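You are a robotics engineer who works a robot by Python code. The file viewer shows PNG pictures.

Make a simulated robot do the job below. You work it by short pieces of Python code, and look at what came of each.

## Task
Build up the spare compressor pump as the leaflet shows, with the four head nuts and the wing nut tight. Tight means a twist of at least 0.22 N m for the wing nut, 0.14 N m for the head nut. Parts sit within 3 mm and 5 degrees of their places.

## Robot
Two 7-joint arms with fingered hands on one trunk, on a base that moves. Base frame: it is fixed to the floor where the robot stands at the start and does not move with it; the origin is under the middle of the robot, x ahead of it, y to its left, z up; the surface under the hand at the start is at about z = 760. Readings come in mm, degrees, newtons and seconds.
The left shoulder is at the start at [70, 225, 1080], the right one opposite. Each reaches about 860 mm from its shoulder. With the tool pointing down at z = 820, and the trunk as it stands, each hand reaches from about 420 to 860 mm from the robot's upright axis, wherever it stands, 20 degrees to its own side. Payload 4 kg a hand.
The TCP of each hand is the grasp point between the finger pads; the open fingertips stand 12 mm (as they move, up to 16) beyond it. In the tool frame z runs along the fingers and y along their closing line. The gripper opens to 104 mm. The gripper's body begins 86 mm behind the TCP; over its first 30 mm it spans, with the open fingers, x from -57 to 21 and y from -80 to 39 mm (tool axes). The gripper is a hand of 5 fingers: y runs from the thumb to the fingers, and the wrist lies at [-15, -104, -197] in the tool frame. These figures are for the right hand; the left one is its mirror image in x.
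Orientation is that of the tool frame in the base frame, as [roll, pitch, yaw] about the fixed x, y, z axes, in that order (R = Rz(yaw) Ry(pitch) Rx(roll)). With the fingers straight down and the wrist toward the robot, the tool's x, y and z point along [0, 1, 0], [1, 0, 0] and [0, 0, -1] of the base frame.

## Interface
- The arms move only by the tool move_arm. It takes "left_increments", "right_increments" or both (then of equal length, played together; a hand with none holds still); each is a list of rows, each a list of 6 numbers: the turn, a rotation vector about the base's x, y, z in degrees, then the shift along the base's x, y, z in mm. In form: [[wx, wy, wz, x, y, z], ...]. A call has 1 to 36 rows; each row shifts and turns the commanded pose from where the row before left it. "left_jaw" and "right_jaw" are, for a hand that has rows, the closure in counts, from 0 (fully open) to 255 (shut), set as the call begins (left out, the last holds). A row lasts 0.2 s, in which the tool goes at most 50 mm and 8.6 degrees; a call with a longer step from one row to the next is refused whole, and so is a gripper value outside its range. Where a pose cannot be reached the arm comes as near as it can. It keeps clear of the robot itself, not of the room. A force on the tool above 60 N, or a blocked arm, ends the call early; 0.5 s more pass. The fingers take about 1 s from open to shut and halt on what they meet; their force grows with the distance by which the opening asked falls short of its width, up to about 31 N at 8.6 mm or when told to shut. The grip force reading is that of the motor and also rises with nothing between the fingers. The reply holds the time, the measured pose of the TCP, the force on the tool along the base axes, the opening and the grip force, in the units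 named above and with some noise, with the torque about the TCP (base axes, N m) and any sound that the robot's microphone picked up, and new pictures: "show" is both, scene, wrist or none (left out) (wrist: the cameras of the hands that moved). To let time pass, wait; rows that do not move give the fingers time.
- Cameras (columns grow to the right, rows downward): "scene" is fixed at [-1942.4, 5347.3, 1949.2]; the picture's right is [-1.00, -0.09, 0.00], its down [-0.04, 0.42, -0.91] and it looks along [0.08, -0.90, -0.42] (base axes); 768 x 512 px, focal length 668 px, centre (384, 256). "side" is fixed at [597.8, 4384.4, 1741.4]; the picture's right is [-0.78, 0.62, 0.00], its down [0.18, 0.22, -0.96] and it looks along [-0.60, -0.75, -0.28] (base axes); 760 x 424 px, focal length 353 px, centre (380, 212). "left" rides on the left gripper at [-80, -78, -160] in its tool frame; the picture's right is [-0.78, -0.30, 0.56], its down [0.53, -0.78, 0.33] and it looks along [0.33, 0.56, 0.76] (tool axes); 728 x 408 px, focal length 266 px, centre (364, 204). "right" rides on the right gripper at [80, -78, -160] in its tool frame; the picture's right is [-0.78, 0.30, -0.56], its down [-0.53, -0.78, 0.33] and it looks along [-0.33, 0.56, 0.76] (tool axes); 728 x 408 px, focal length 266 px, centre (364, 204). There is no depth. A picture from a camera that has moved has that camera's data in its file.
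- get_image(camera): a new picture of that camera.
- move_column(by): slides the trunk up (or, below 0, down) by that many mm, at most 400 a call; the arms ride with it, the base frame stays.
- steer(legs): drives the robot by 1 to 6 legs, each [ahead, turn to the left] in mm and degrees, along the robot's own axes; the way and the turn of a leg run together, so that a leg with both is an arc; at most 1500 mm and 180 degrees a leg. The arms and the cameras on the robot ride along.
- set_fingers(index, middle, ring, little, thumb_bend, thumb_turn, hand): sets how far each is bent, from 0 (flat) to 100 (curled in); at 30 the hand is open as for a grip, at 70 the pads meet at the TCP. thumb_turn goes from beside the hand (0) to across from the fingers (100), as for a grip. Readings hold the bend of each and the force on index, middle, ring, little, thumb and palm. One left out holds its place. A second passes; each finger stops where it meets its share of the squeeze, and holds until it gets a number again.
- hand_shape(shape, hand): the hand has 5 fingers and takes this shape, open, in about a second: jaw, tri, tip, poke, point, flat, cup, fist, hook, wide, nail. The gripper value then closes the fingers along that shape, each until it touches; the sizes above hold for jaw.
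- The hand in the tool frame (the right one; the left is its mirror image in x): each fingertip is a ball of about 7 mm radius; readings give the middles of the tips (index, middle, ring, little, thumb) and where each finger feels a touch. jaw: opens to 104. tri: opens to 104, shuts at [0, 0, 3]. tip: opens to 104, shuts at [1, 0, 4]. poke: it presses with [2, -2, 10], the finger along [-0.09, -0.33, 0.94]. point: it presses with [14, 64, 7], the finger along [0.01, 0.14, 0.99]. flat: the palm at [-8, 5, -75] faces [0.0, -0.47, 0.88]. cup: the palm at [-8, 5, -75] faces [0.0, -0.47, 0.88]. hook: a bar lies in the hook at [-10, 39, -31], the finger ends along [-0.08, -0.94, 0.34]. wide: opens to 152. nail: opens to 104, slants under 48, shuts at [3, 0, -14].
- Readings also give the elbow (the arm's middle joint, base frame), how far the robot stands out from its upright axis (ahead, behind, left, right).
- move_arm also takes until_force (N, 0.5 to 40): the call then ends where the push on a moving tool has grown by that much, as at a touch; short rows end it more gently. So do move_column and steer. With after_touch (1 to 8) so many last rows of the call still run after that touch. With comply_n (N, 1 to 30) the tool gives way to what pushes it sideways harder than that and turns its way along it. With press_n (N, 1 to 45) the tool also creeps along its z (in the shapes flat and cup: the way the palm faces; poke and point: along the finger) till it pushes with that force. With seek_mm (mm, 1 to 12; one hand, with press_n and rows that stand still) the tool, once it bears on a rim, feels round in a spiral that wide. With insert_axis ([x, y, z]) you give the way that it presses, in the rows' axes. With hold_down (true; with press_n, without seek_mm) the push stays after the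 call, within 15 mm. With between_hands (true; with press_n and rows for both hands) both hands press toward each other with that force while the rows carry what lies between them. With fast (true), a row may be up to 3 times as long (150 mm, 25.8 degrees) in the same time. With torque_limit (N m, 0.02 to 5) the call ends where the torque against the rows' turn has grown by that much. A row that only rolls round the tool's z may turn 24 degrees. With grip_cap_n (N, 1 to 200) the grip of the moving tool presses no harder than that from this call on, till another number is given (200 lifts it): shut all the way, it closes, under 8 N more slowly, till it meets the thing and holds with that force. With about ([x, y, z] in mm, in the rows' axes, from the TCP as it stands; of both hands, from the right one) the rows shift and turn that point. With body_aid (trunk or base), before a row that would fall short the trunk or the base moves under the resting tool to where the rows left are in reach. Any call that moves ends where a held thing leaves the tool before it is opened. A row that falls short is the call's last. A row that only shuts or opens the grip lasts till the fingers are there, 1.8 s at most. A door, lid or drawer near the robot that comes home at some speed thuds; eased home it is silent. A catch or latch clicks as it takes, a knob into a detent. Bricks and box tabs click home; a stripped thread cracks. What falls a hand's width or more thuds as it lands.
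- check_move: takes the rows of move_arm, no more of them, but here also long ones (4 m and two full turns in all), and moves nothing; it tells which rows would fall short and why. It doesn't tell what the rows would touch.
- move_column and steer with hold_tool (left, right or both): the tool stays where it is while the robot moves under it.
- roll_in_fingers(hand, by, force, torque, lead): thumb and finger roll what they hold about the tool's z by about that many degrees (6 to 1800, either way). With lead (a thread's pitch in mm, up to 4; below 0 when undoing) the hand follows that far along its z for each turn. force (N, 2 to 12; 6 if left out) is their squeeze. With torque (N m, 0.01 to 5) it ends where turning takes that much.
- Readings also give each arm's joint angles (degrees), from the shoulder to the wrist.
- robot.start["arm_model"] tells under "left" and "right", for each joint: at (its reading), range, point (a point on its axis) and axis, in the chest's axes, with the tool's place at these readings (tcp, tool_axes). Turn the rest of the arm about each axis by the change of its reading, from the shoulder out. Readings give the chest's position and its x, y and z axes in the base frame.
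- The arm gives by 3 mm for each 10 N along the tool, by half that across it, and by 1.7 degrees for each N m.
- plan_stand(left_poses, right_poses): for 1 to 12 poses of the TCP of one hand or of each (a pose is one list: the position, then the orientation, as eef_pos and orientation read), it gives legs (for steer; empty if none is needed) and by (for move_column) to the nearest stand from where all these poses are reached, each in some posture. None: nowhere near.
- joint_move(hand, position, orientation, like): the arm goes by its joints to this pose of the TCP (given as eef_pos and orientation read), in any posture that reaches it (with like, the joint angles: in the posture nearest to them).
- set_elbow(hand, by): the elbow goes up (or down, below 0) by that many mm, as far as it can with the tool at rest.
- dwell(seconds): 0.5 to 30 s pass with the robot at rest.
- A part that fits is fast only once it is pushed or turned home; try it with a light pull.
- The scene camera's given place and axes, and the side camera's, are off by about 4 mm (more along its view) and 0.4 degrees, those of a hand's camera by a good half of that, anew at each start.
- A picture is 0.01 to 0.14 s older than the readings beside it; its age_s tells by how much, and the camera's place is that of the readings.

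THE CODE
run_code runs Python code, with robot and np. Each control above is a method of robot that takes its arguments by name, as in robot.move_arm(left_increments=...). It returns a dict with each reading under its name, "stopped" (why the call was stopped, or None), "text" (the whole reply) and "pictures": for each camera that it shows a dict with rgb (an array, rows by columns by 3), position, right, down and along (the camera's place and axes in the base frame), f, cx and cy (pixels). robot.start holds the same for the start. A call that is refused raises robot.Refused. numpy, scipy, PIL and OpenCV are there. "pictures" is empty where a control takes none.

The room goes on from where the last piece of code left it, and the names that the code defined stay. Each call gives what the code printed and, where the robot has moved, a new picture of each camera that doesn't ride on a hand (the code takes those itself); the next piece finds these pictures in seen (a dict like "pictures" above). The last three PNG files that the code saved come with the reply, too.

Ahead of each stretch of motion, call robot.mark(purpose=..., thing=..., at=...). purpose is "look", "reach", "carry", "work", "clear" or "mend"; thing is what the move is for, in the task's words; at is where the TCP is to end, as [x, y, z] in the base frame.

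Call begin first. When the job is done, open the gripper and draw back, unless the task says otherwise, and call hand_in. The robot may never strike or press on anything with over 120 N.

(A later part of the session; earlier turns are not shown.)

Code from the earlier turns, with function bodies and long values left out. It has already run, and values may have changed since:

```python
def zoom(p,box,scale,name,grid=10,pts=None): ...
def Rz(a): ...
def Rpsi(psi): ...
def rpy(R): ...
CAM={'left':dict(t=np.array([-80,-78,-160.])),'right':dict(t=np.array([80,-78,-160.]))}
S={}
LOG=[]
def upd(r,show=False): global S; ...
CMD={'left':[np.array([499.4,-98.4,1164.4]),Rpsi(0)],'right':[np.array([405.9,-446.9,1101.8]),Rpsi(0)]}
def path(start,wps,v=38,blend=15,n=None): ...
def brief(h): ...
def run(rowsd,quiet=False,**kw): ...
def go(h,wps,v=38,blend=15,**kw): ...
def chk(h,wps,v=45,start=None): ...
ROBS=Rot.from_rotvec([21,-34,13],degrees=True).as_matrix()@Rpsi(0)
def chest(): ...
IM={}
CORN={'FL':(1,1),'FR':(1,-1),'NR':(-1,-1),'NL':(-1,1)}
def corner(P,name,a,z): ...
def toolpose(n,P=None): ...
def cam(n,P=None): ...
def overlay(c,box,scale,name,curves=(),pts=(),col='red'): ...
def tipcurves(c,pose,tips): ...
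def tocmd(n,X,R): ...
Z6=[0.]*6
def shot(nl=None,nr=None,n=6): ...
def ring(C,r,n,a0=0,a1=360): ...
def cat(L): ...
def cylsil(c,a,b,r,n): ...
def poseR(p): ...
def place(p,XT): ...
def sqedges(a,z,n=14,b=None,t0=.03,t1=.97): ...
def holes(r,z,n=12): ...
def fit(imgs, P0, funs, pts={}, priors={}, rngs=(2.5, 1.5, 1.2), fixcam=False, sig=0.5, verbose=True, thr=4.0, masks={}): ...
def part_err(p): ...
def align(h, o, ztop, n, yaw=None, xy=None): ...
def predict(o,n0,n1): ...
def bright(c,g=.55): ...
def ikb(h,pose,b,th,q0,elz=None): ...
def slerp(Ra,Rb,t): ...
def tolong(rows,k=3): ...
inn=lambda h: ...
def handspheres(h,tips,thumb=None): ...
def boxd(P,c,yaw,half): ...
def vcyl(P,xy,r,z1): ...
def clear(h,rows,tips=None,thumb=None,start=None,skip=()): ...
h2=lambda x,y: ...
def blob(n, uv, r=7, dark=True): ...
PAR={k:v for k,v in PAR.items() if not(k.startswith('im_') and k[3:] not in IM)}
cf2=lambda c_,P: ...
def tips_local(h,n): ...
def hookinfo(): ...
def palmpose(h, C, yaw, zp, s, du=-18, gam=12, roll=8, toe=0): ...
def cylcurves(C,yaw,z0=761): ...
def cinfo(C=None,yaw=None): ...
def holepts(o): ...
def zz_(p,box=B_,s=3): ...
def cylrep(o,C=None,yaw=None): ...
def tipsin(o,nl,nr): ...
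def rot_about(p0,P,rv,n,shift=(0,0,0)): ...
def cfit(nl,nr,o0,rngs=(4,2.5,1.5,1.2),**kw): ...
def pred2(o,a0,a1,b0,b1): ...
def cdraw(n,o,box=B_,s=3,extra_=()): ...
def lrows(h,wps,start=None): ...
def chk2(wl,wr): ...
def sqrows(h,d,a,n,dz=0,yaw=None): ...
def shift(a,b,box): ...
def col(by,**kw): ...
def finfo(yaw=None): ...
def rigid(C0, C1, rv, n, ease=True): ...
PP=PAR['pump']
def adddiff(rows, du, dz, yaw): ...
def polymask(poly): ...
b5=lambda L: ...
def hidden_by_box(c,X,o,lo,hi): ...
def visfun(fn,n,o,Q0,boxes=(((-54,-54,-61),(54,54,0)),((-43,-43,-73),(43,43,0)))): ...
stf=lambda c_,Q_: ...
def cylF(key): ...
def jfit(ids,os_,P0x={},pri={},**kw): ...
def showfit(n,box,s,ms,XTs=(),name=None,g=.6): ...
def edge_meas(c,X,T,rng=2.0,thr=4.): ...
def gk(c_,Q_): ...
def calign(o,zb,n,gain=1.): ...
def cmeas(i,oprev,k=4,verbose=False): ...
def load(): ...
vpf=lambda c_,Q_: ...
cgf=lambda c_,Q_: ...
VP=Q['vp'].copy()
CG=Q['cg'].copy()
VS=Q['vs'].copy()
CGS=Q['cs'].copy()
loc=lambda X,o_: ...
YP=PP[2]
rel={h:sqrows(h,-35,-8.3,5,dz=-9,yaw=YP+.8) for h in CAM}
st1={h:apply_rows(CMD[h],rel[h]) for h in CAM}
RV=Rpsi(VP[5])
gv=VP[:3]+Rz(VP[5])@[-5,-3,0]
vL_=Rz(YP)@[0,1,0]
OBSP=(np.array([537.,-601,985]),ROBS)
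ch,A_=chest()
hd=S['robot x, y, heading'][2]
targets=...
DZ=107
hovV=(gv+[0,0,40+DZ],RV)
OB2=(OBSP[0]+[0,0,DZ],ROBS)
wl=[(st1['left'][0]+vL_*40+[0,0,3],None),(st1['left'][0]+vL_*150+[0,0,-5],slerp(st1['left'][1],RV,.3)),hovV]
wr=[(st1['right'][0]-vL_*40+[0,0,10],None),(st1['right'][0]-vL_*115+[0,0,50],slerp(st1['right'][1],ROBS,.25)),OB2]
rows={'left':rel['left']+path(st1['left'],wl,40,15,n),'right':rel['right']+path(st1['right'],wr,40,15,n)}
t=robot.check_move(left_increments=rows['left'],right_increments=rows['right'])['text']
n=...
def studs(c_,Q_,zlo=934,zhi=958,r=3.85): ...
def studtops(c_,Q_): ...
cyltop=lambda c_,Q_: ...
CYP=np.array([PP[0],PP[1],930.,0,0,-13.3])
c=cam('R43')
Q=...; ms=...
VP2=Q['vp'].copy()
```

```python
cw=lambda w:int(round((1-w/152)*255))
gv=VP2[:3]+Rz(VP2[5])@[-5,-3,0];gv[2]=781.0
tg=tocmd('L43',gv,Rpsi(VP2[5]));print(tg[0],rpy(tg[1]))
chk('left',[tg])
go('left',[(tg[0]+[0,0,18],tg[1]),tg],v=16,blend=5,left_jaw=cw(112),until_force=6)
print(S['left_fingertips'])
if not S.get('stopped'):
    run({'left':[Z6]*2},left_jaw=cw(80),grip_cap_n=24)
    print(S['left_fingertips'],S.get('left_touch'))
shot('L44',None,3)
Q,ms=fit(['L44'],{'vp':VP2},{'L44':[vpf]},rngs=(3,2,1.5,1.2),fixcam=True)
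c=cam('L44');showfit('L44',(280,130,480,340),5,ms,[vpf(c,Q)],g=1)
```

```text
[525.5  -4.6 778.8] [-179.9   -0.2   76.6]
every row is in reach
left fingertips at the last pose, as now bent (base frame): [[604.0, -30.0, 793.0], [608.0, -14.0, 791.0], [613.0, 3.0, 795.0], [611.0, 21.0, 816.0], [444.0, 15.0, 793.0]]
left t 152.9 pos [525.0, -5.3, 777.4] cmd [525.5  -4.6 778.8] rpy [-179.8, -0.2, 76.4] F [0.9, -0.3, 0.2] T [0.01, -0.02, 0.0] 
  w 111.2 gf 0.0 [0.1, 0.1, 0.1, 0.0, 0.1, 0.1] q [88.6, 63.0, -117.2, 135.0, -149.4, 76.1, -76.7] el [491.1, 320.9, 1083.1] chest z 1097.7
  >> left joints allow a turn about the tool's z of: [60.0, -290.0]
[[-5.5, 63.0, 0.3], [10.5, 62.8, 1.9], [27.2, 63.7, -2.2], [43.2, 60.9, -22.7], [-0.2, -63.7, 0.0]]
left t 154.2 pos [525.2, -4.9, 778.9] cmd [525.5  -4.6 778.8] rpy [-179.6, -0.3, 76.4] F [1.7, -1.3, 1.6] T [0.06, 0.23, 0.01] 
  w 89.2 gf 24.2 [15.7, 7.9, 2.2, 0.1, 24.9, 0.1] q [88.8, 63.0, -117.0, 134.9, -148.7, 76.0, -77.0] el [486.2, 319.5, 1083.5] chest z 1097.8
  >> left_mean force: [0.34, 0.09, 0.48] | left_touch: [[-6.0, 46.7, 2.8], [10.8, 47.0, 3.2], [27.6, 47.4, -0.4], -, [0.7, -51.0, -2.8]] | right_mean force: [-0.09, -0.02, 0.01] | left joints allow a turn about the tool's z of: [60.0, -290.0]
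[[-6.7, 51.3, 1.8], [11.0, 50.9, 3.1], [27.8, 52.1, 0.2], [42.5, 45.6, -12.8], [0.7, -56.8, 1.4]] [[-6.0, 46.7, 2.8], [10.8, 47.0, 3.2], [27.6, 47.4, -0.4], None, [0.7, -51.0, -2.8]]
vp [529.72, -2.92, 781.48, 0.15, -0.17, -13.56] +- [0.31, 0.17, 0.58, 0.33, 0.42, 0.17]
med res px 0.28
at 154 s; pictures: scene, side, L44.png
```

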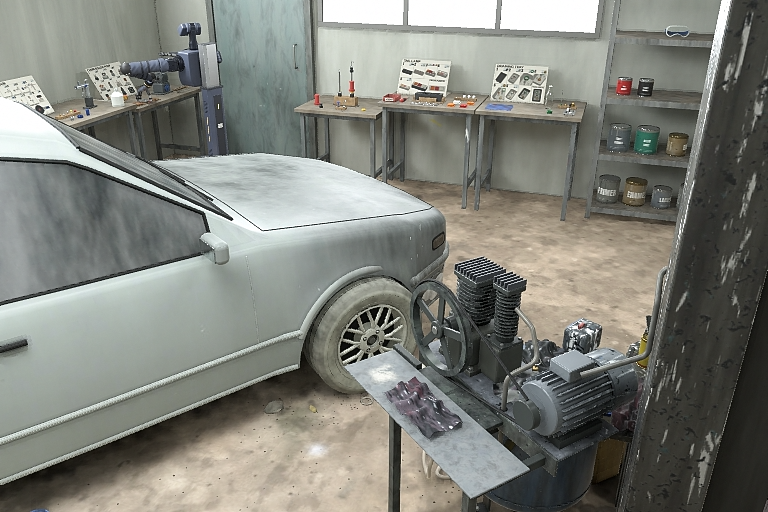

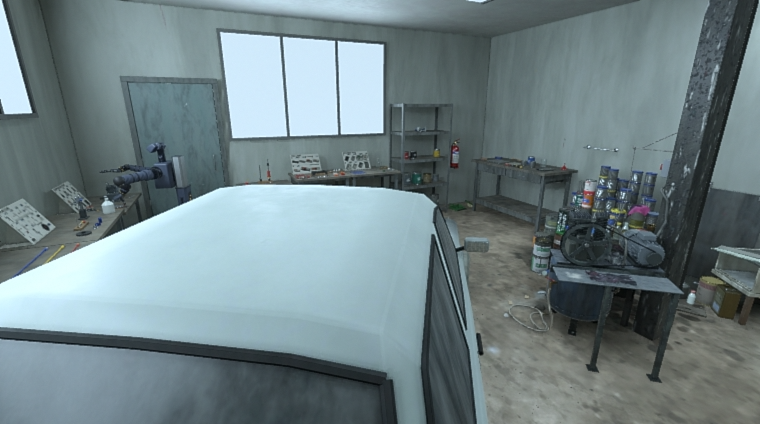

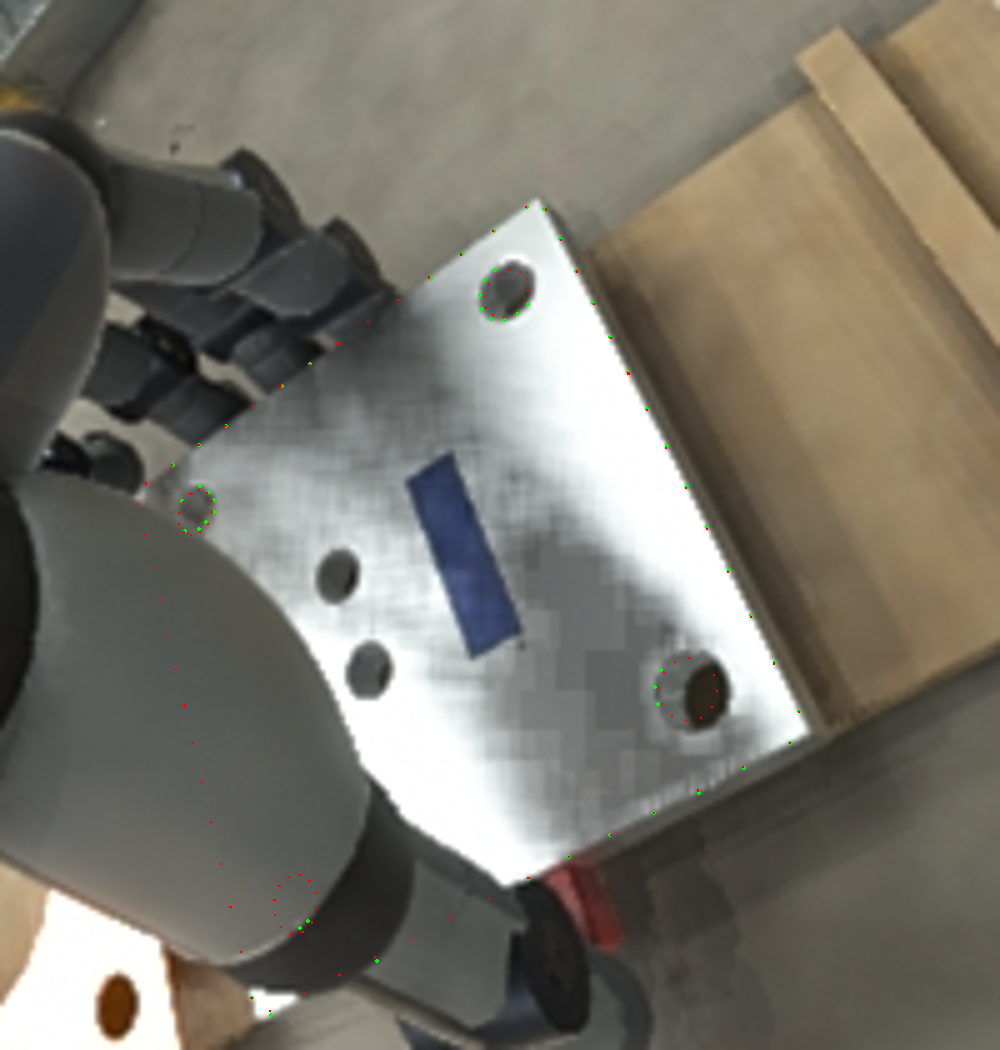

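```python
def partfit(names,key,o0,fn,P0x={},pump=True,verbose=True,zlo=934,masks={},rngs=(3,2,1.5,1.2),occl=True,half=(46,46,9),pri={},thr=3):
    funs={}
    for n in names:
        funs[n]=[fn]
        if pump:
            bx=(((-half[0],-half[1],-half[2]),(half[0],half[1],1)),)
            Q_=dict(PAR,cy=CYP)
            funs[n]+=[visfun(lambda c_,Q_:studs(c_,Q_,zlo,958),n,o0,Q_,bx),visfun(lambda c_,Q_:studs(c_,Q_,961,974,3.95),n,o0,Q_,bx)]
            if zlo<936: funs[n].append(visfun(cyltop,n,o0,Q_,bx))
    return fit(names,dict({key:o0},**P0x),funs,rngs=rngs,verbose=verbose,thr=thr,masks=masks,priors=pri)
CYP=np.array([544.75,-409.9,929.8,0,0,-12.9]);PAR['cy']=CYP
b2=lambda L:[(280+x/5,130+y/5) for x,y in L]
HMJ=polymask(b2([(-900,1500),(-900,100),(0,100),(240,135),(345,205),(405,295),(330,350),(200,450),(130,480),(250,560),(370,760),(420,820),(520,880),(600,960),(670,1050),(500,1500)]))
Q,ms=fit(['L44'],{'vp':Q['vp'],'vs':[44.2,4.4]},{'L44':[vpf]},rngs=(1.5,1.2),fixcam=True,masks={'L44':HMJ},priors={'vs':(np.array([44.2,4.4]),np.array([.1,.3])),'vp':(Q['vp']*[1,1,1,0,0,1],np.array([9,9,9,.3,.3,9]))})
V44=Q['vp'].copy();PAR['vs']=Q['vs'].copy()
hov=align('left',V44,1005,'L44');print(hov[0],rpy(hov[1]))
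p0=CMD['left'][0]
wps=[(p0+[0,0,45],None),(hov[0]+vL_*170+[0,0,-5],hov[1]),hov]
chk('left',wps)
robot.mark(purpose='carry',thing='valve plate',at=[float(x) for x in hov[0]-[0,0,67]])
rows=[[0,0,0,0,0,4.]]+path([p0+[0,0,4],CMD['left'][1]],wps,36,25)+[Z6]*2
run({'left':rows})
shot('L45','R45',4)
o0=predict(V44,'L44','L45')
Q,ms=partfit(['L45','R45'],'vp',o0,vpf,masks={'L45':HMJ});V45=Q['vp'].copy();print('pred',o0);part_err(V45)
for n,b in(('L45',(280,130,480,360)),('R45',(0,60,260,290))):
    c=cam(n);showfit(n,b,5,ms,[vpf(c,Q),studs(c,Q),cyltop(c,Q),studtops(c,Q)],g=.9)
```

```text
vp [528.59, -3.47, 782.97, 0.12, -0.05, -13.33] +- [0.34, 0.17, 0.57, 0.25, 0.28, 0.14]
vs [44.0, 4.78] +- [0.12, 0.08]
med res px 0.10
[ 541.8 -411.4 1000.8] [-179.9   -0.1   76.4]
every row is in reach
left fingertips at the last pose, as now bent (base frame): [[589.0, -430.0, 997.0], [593.0, -413.0, 996.0], [598.0, -397.0, 1000.0], [595.0, -382.0, 1013.0], [486.0, -398.0, 998.0]]
left t 159.0 pos [541.9, -411.4, 999.8] cmd [ 541.8 -411.4 1000.8] rpy [-179.7, -0.2, 76.5] F [0.2, 0.8, -5.0] T [-0.02, -0.02, -0.03] 
  w 89.9 gf 24.0 [15.4, 7.0, 2.0, 0.0, 23.6, 0.0] q [103.8, -8.3, -93.1, 54.6, -112.0, 86.9, -101.0] el [439.6, -63.9, 1171.9] chest z 1096.3
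  >> left_mean force: [-0.03, -0.14, -4.61] | left_touch: [[-5.8, 46.4, 3.1], [11.7, 46.7, 4.0], [26.3, 46.7, -0.5], -, [-1.1, -50.7, -0.4]] | right_mean force: [0.11, 0.09, -0.31] | left joints allow a turn about the tool's z of: [60.0, -20.0]
vp [545.58, -411.58, 1004.09, 0.13, 0.59, -13.14] +- [0.33, 0.21, 0.23, 0.19, 0.2, 0.2]
im_L45 [0.45, -0.88, -0.7, 0.05, 0.17, -0.4] +- [0.24, 0.17, 0.41, 0.12, 0.2, 0.16]
im_R45 [0.57, 0.19, 0.22, -0.07, -0.02, -0.09] +- [0.25, 0.2, 0.37, 0.09, 0.09, 0.05]
med res px 0.23
pred [ 545.8 -410.3 1004.6   -0.    -0.2  -13.2]
part vs stud tops (u,v,z) [0.94, -1.04, 26.97] tilt [-0.01, 0.61] yaw 0.46
at 159 s; pictures: scene, side, L45.png, R45.png
```

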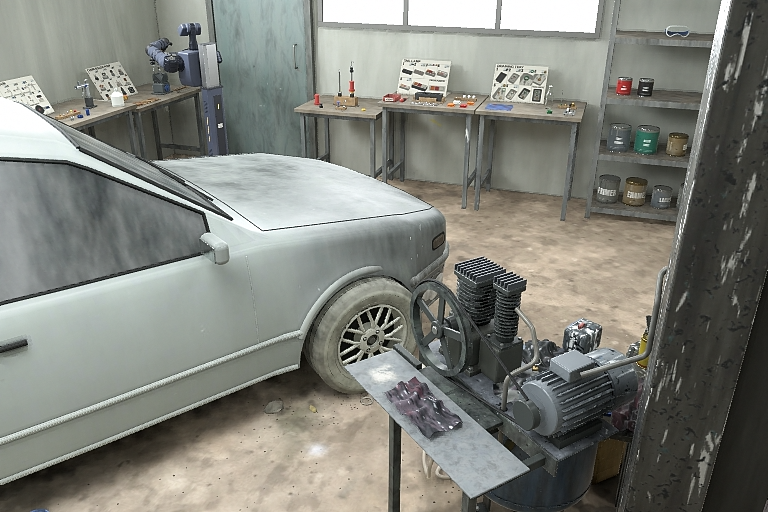

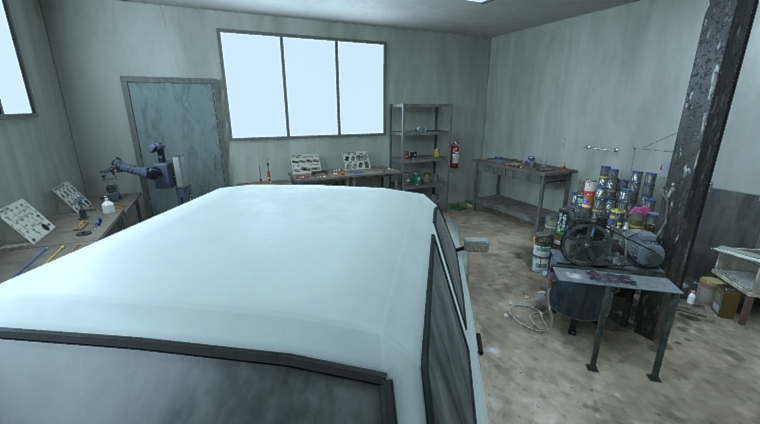

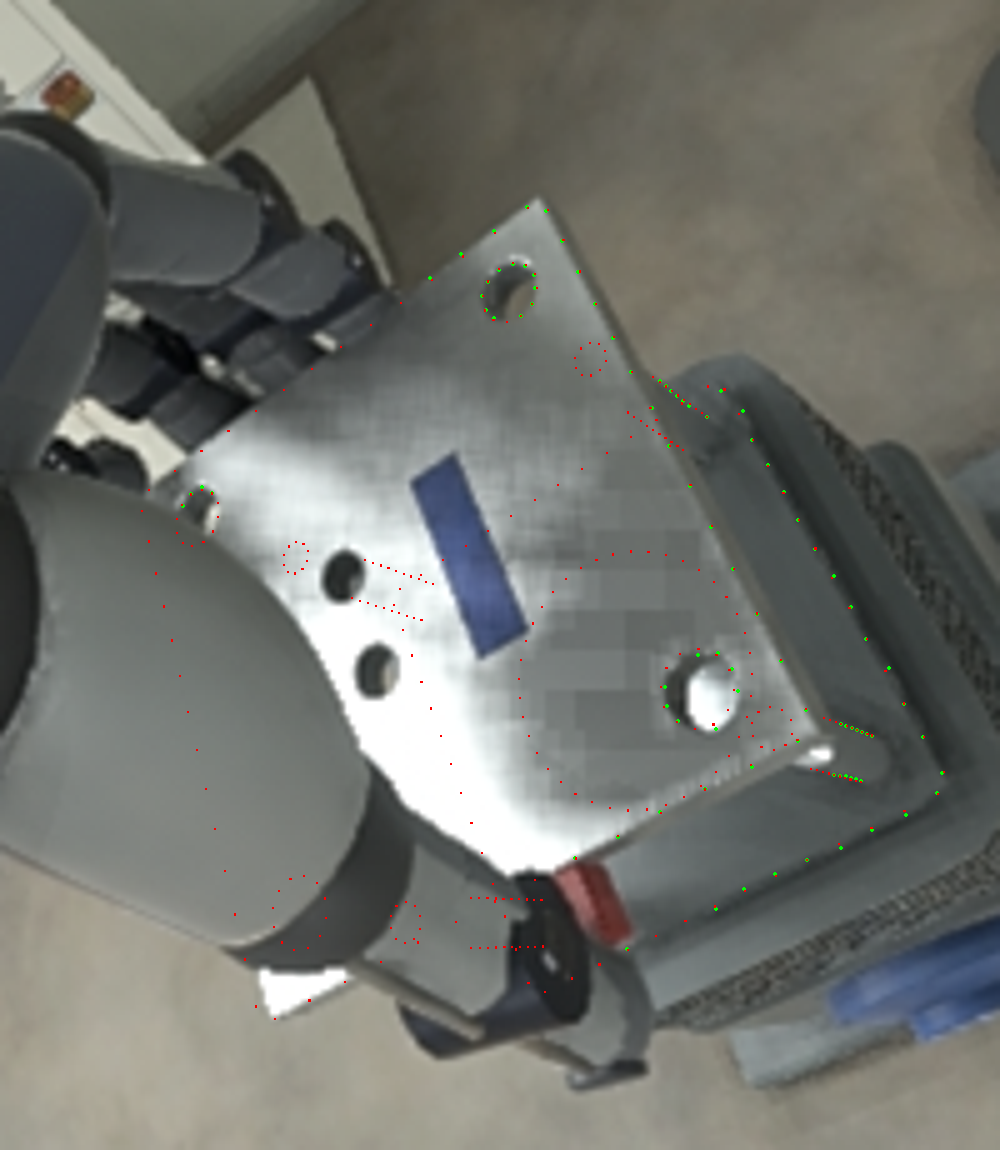

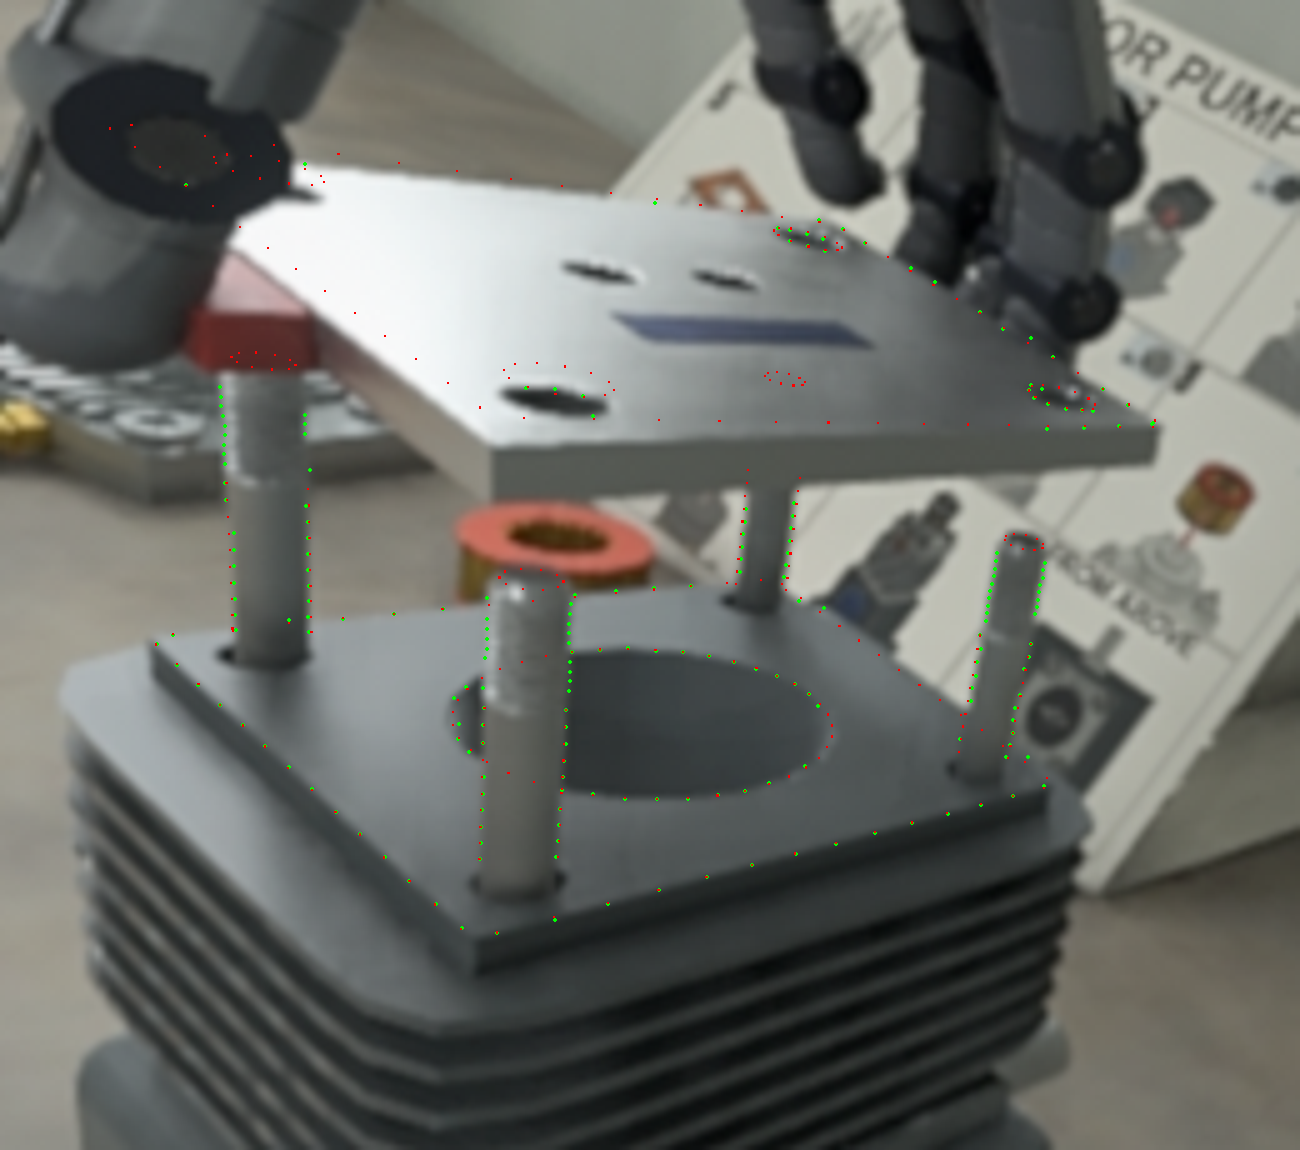

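```python
def lpk(key,X): return lambda Q_:poseR(Q_[key])@np.array(X,float)+Q_[key][:3]
r5=lambda p:(p[0]/5,60+p[1]/5)
pts={'R45':[(lpk('vp',X),r5(p)) for X,p in [((-44,-44,0),(492,447)),((44,-44,0),(1160,425)),((-33,-33,0),(554,401)),((33,-33,0),(1063,397)),((33,33,0),(808,240))]]}
def partfit(names,key,o0,fn,P0x={},pump=True,verbose=True,zlo=934,masks={},rngs=(3,2,1.5,1.2),half=(46,46,9),pri={},thr=3,pts={}):
    funs={}
    for n in names:
        funs[n]=[fn[n] if isinstance(fn,dict) else fn]
        if pump:
            bx=(((-half[0],-half[1],-half[2]),(half[0],half[1],1)),)
            Q_=dict(PAR,cy=CYP)
            funs[n]+=[visfun(lambda c_,Q_:studs(c_,Q_,zlo,958),n,o0,Q_,bx),visfun(lambda c_,Q_:studs(c_,Q_,961,974,3.95),n,o0,Q_,bx)]
            if zlo<936: funs[n].append(visfun(cyltop,n,o0,Q_,bx))
    return fit(names,dict({key:o0},**P0x),funs,rngs=rngs,verbose=verbose,thr=thr,masks=masks,priors=pri,pts=pts)
IM['L45']['d']*=0;IM['R45']['d']*=0
Q,ms=fit(['R45'],{'vp':V45},{},pts=pts,rngs=(),fixcam=True,priors={'vp':(V45,np.array([1,1,3,3,3,1]))})
Q,ms=partfit(['L45','R45'],'vp',Q['vp'],vpf,masks={'L45':HMJ},rngs=(2.5,2,1.5,1.2));V45=Q['vp'].copy();part_err(V45)
for n,b in(('L45',(280,130,480,360)),('R45',(0,60,260,290))):
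    c=cam(n);showfit(n,b,4,ms,[vpf(c,Q),studs(c,Q),cyltop(c,Q),studtops(c,Q),place(V45,sqedges(44,-7))],g=.9)
```

```text
vp [545.18, -411.07, 1002.33, -0.32, -1.84, -13.19] +- [0.74, 0.78, 0.47, 0.54, 0.35, 0.28]
med res px 0.11
vp [546.1, -411.16, 1002.42, -0.21, -1.56, -13.4] +- [0.2, 0.2, 0.17, 0.14, 0.15, 0.14]
im_L45 [0.0, -0.86, -0.32, 0.01, -0.05, -0.32] +- [0.2, 0.17, 0.36, 0.11, 0.11, 0.14]
im_R45 [0.75, 0.26, 0.03, -0.03, 0.1, -0.08] +- [0.25, 0.2, 0.35, 0.08, 0.1, 0.05]
med res px 0.21
part vs stud tops (u,v,z) [1.35, -0.51, 25.31] tilt [0.16, -1.57] yaw 0.2
at 159 s; pictures: L45.png, R45.png
```

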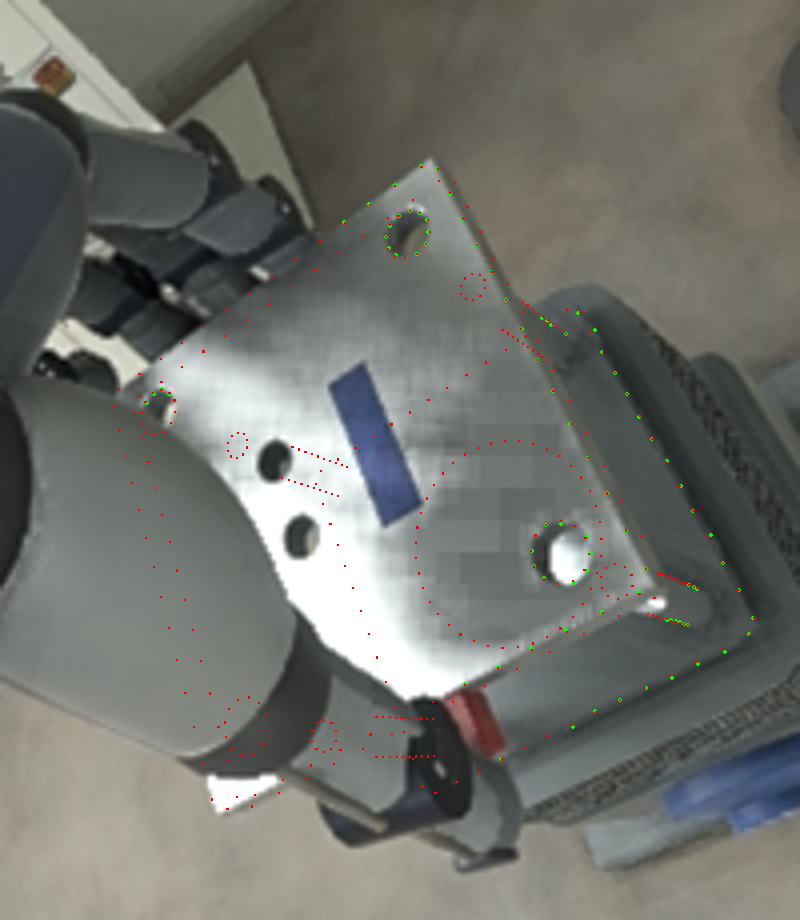

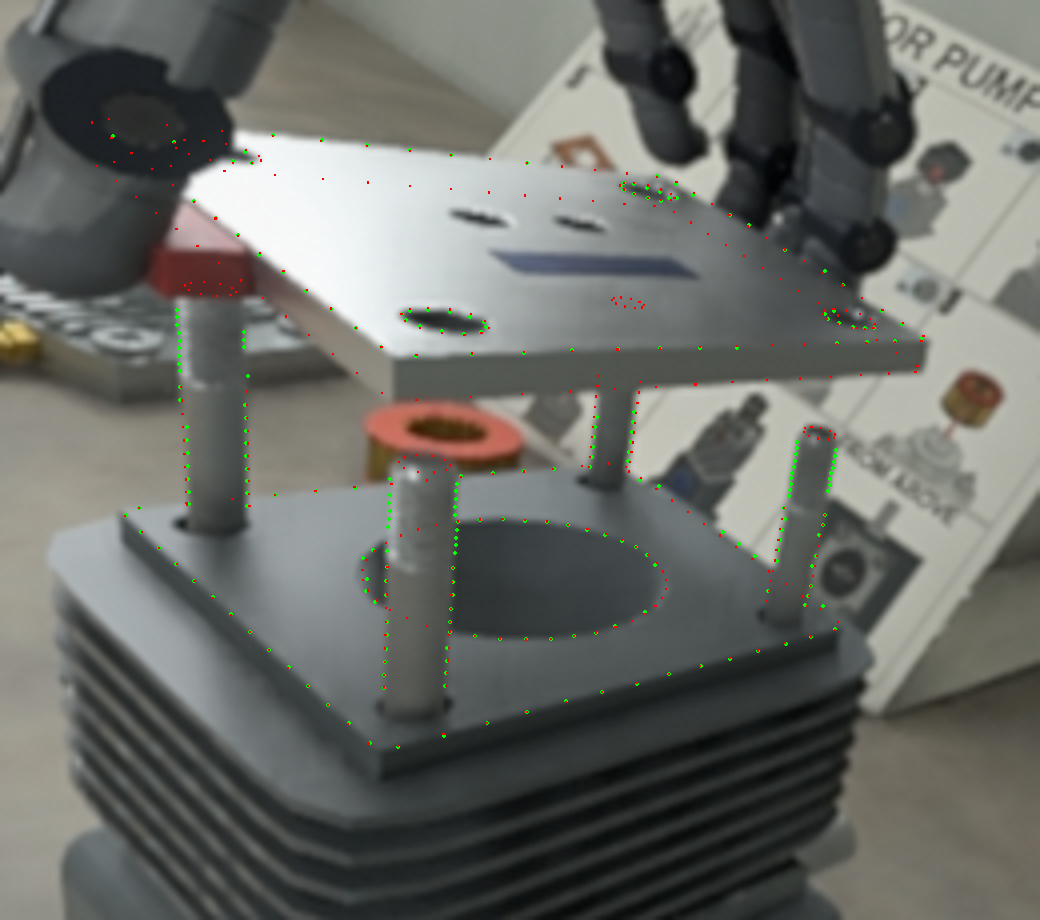

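```python
tg=align('left',V45,986.3,'L45')
run({'left':path(CMD['left'],[tg],12)+[Z6]})
shot('L46','R46',4)
o0=predict(V45,'L45','L46')
Q,ms=partfit(['L46','R46'],'vp',o0,vpf,masks={'L46':HMJ},rngs=(3,2.5,2,1.5,1.2));V46=Q['vp'].copy();print('pred',o0);part_err(V46)
for n,b in(('L46',(280,130,480,360)),('R46',(0,80,260,290))):
    c=cam(n);showfit(n,b,4,ms,[vpf(c,Q),studs(c,Q),cyltop(c,Q),studtops(c,Q),place(V46,sqedges(44,-6.3))],g=.9)
```

```text
left t 160.1 pos [541.3, -409.2, 984.0] cmd [ 540.6 -410.6  984.8] rpy [-178.3, 0.2, 75.9] F [-0.7, -0.8, -4.9] T [0.03, -0.01, -0.05] 
  w 89.9 gf 24.2 [15.5, 7.2, 2.1, 0.0, 23.6, 0.1] q [102.3, -7.4, -93.2, 55.7, -111.8, 85.8, -100.7] el [444.6, -59.8, 1162.2] chest z 1096.3
  >> left_touch: [[-6.3, 46.7, 2.7], [11.2, 47.0, 3.5], [27.0, 46.8, -0.2], -, [-1.7, -51.1, -0.2]] | left joints allow a turn about the tool's z of: [60.0, -20.0]
vp [545.52, -408.67, 984.93, -0.18, 0.09, -13.72] +- [0.24, 0.21, 0.2, 0.14, 0.2, 0.15]
im_L46 [0.31, 0.26, -1.65, -0.01, -0.29, -0.11] +- [0.21, 0.17, 0.43, 0.11, 0.23, 0.13]
im_R46 [1.23, 0.67, -0.23, 0.01, 0.2, 0.02] +- [0.3, 0.25, 0.4, 0.09, 0.15, 0.07]
med res px 0.23
pred [ 545.6 -408.8  986.    -0.2    0.   -13.7]
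part vs stud tops (u,v,z) [0.2, 1.77, 7.82] tilt [-0.19, 0.05] yaw -0.11
at 160 s; pictures: scene, side, L46.png, R46.png
```

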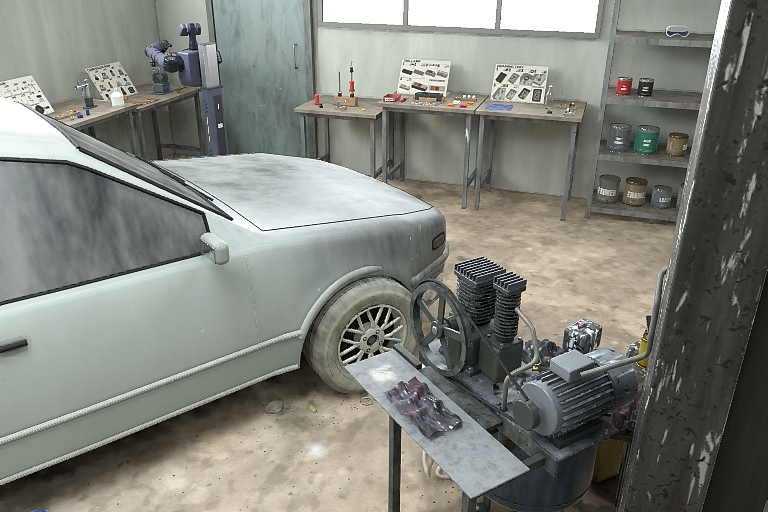

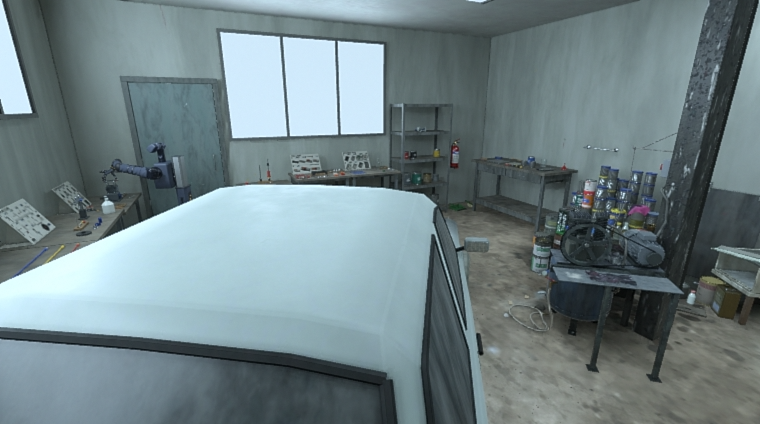

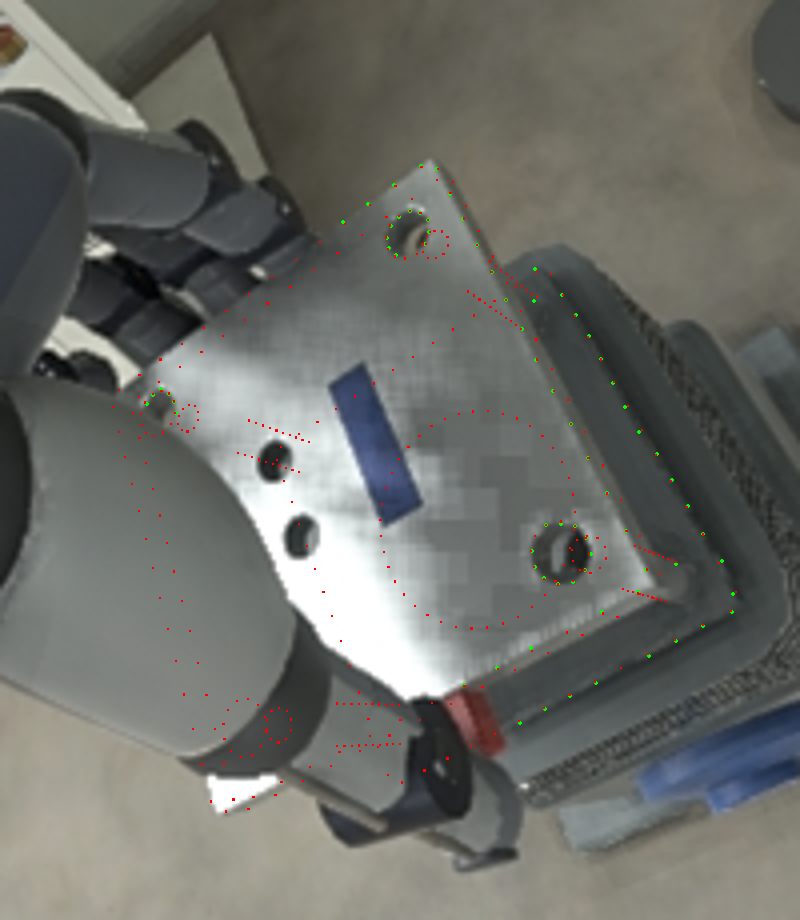

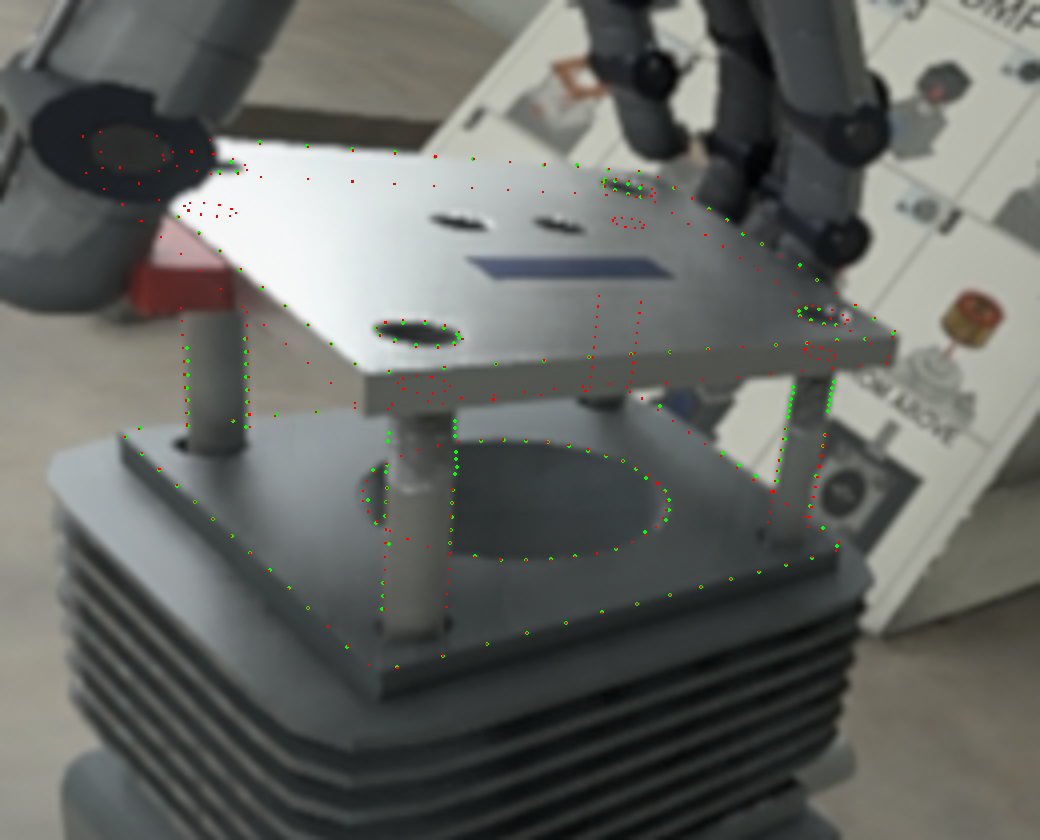

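```python
d=Rz(YP)@[-0.2,-1.5,0]
rows=[[0,0,0,*map(float,d)],Z6]+[[0,0,0,0,0,-1.5]]*4+[[0,0,0,0,0,-4.5]]*9+[[0,0,0,0,0,-1.5]]*4
run({'left':rows},until_force=4)
shot('L47','R47',3)
o0=predict(V46,'L46','L47');print('pred',o0)
Q,ms=partfit(['L47','R47'],'vp',o0,vpf,masks={'L47':HMJ},rngs=(3,2.5,2,1.5,1.2),zlo=940);V47=Q['vp'].copy();part_err(V47)
for n,b in(('L47',(280,130,480,360)),('R47',(0,100,260,310))):
    c=cam(n);showfit(n,b,4,ms,[vpf(c,Q),studtops(c,Q),place(V47,sqedges(44,-6.3))],g=.9)
```

```text
STOPPED: stopped in row 6 (left hand): the force on the tool changed by as much as was asked; the commanded pose now lies on the row's line, as far along as the tool got
left t 161.8 pos [540.1, -410.9, 982.9] cmd [ 540.1 -410.9  982.9] rpy [-178.2, 0.2, 76.0] F [1.4, 1.1, -3.1] T [0.04, 0.05, 0.02] 
  w 89.8 gf 23.6 [15.5, 7.3, 2.9, 0.0, 23.1, 0.1] q [102.2, -7.9, -93.3, 54.9, -111.7, 85.8, -100.8] el [444.3, -63.7, 1165.4] chest z 1096.3
  >> left_touch: [[-6.9, 47.1, 3.1], [9.3, 46.3, 3.9], [27.8, 46.7, 0.0], -, [0.7, -51.5, -0.1]] | left joints allow a turn about the tool's z of: [60.0, -20.0] | stopped in row 6 (left hand): the force on the tool changed by as much as was asked; the commanded pose now lies on the row's line, as far along as the tool got
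pred [ 543.8 -410.2  985.2   -0.2    0.5  -13.5]
vp [544.16, -410.32, 984.83, 0.26, -0.13, -13.69] +- [0.5, 0.6, 0.62, 0.16, 0.19, 0.15]
im_L47 [-0.23, -0.5, 0.03, 0.03, -0.0, -0.03] +- [0.47, 0.58, 0.56, 0.12, 0.12, 0.11]
im_R47 [0.71, 0.04, -0.03, -0.02, 0.02, 0.04] +- [0.34, 0.31, 0.56, 0.11, 0.12, 0.08]
med res px 0.24
part vs stud tops (u,v,z) [-0.73, -0.15, 7.71] tilt [0.28, -0.07] yaw -0.09
at 162 s; pictures: scene, side, L47.png, R47.png
```

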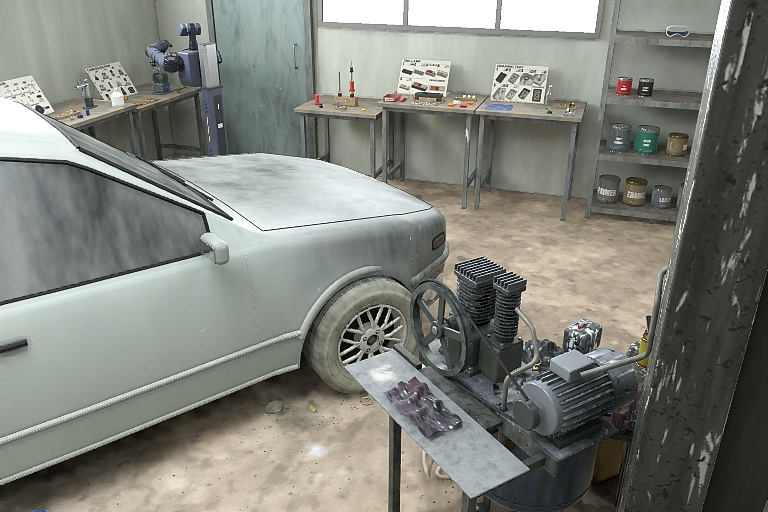

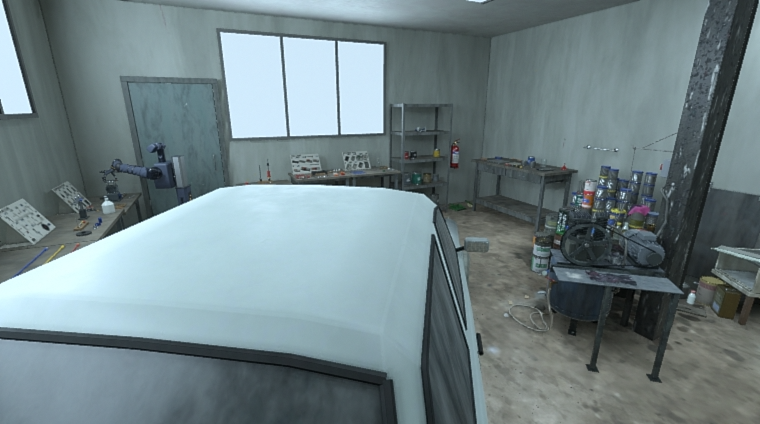

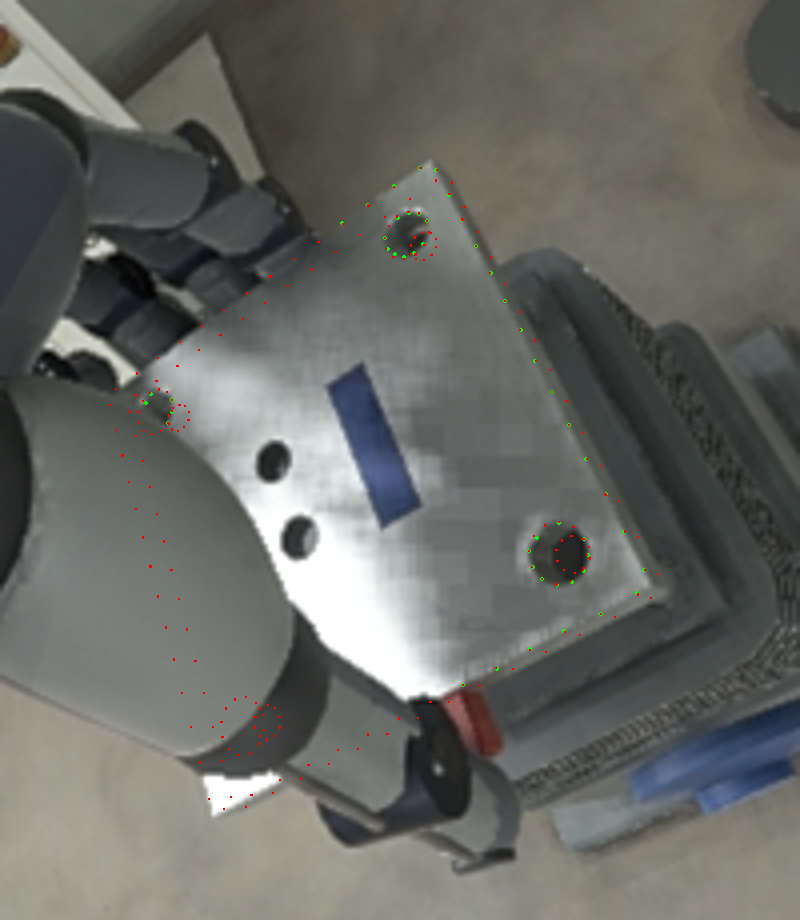

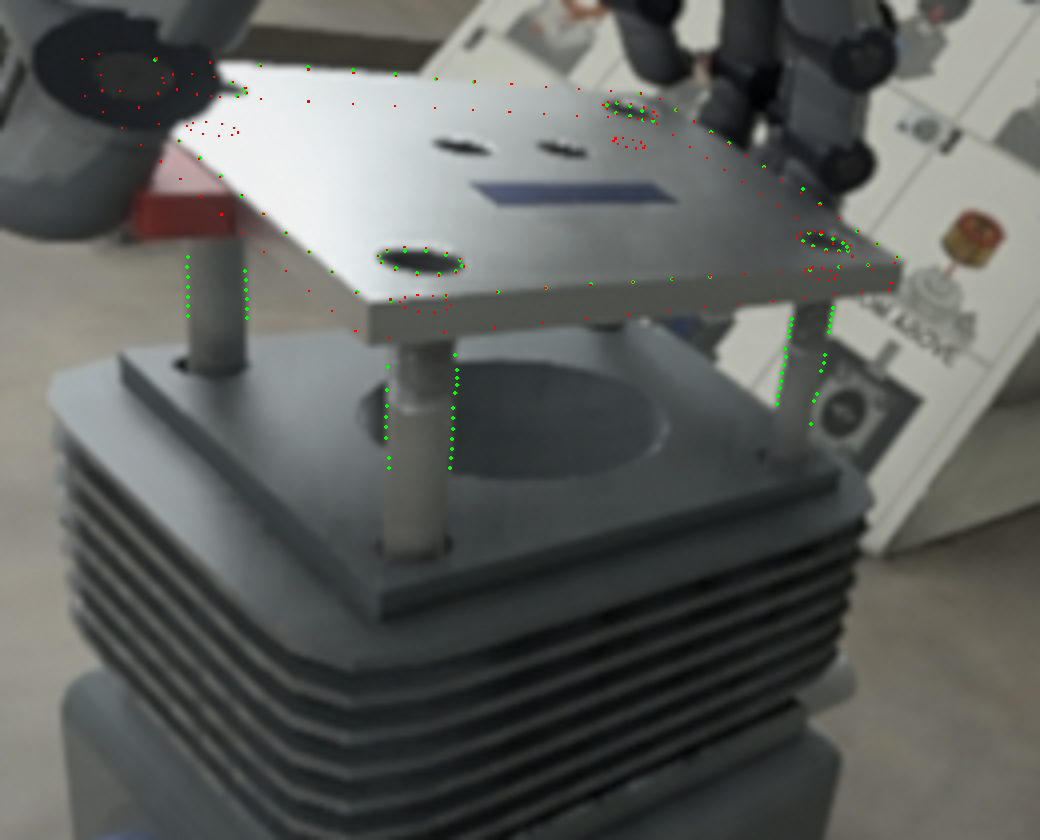

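```python
Q,ms=partfit(['L47','R47'],'vp',V47,vpf,masks={'L47':HMJ},rngs=(2.5,2,1.5,1.2));V47=Q['vp'].copy();part_err(V47)
# joint refit of the cylinder top and the three plate poses
def vpk(key): return lambda c_,Q_:place(Q_[key],cat([sqedges(Q_['vs'][0],0),holes(Q_['vs'][1],0)]))
names=['R43','L45','R45','L46','R46','L47','R47'];os_={'45':V45,'46':V46,'47':V47};funs={'R43':[studs,cyltop,lambda c_,Q_:studs(c_,Q_,961,974,3.95)]}
for n in names[1:]:
    o_=os_[n[1:]];bx=(((-46,-46,-9),(46,46,1)),)
    funs[n]=[vpk('v'+n[1:])]+[visfun(f_,n,o_,PAR,bx) for f_ in(studs,lambda c_,Q_:studs(c_,Q_,961,974,3.95),cyltop)]
Q,ms=fit(names,{'v45':V45,'v46':V46,'v47':V47,'cy':CYP,'vs':PAR['vs']},funs,rngs=(1.5,1.2),thr=3,masks={n:HMJ for n in names if n[0]=='L'},priors={'cy':(CYP,np.array([.5,.5,1,.05,.05,.5]))})
for k in('v45','v46','v47'): part_err(Q[k])
print(S['text'].split('\n')[-8:])
zoom(bright(cam('L47'),.6),(395,245,445,295),20,'a.png');zoom(bright(cam('L47'),.6),(360,165,410,215),20,'b.png')
```

```text
vp [544.21, -410.51, 984.96, 0.24, 0.04, -13.58] +- [0.23, 0.22, 0.2, 0.14, 0.18, 0.14]
im_L47 [0.27, -0.62, -0.54, -0.03, -0.28, -0.02] +- [0.21, 0.18, 0.39, 0.12, 0.23, 0.1]
im_R47 [1.09, 0.35, -0.2, 0.0, 0.12, 0.04] +- [0.31, 0.25, 0.39, 0.09, 0.13, 0.07]
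med res px 0.22
part vs stud tops (u,v,z) [-0.64, -0.33, 7.84] tilt [0.23, 0.1] yaw 0.02
v45 [545.64, -411.56, 1003.0, -0.14, -1.57, -13.42] +- [0.23, 0.24, 0.37, 0.13, 0.15, 0.13]
v46 [544.95, -409.17, 985.65, -0.14, 0.13, -13.7] +- [0.28, 0.26, 0.38, 0.15, 0.2, 0.14]
v47 [543.72, -411.1, 985.65, 0.2, -0.01, -13.69] +- [0.27, 0.28, 0.38, 0.14, 0.17, 0.13]
cy [544.36, -410.33, 930.63, 0.0, 0.0, -12.9] +- [0.15, 0.18, 0.37, 0.05, 0.05, 0.1]
vs [43.85, 4.56] +- [0.06, 0.04]
im_R43 [0.93, 0.05, 0.24, -0.01, -0.02, -0.03] +- [0.22, 0.2, 0.45, 0.09, 0.09, 0.05]
im_L45 [-0.22, -1.08, -0.29, 0.01, -0.02, -0.3] +- [0.22, 0.2, 0.45, 0.11, 0.11, 0.14]
im_R45 [0.73, 0.25, 0.29, 0.01, 0.08, -0.08] +- [0.26, 0.21, 0.44, 0.09, 0.1, 0.05]
im_L46 [0.01, -0.04, -1.45, -0.0, -0.36, -0.08] +- [0.25, 0.22, 0.54, 0.11, 0.25, 0.12]
im_R46 [1.2, 0.57, 0.12, 0.05, 0.21, 0.04] +- [0.31, 0.26, 0.47, 0.1, 0.16, 0.07]
im_L47 [0.01, -1.02, -0.19, -0.01, -0.34, -0.02] +- [0.23, 0.24, 0.44, 0.11, 0.24, 0.1]
im_R47 [1.07, 0.33, 0.16, 0.02, 0.07, 0.05] +- [0.32, 0.26, 0.45, 0.09, 0.12, 0.07]
med res px 0.22
part vs stud tops (u,v,z) [1.0, -1.01, 25.88] tilt [0.23, -1.56] yaw 0.18
part vs stud tops (u,v,z) [-0.23, 1.15, 8.53] tilt [-0.17, 0.09] yaw -0.1
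part vs stud tops (u,v,z) [-0.97, -1.02, 8.54] tilt [0.19, 0.04] yaw -0.09
['right_elbow: [102.7, -537.1, 1025.1]', "left joints allow a turn about the tool's z of: [60.0, -20.0]", 'trunk travel left (down, up): [-591.0, 349.0]', 'robot x, y, heading: [26.8, -2.4, -30.0]', 'stands out: [830.0, 270.0, 308.0, 500.0]', 'chest position: [29.1, -8.3, 1096.3]', 'chest axes: [[0.8666, -0.499, -0.0008], [0.499, 0.8666, -0.0001], [0.0007, -0.0004, 1.0]]', "stopped in row 6 (left hand): the force on the tool changed by as much as was asked; the commanded pose now lies on the row's line, as far along as the tool got"]
at 162 s; pictures: a.png, b.png
```

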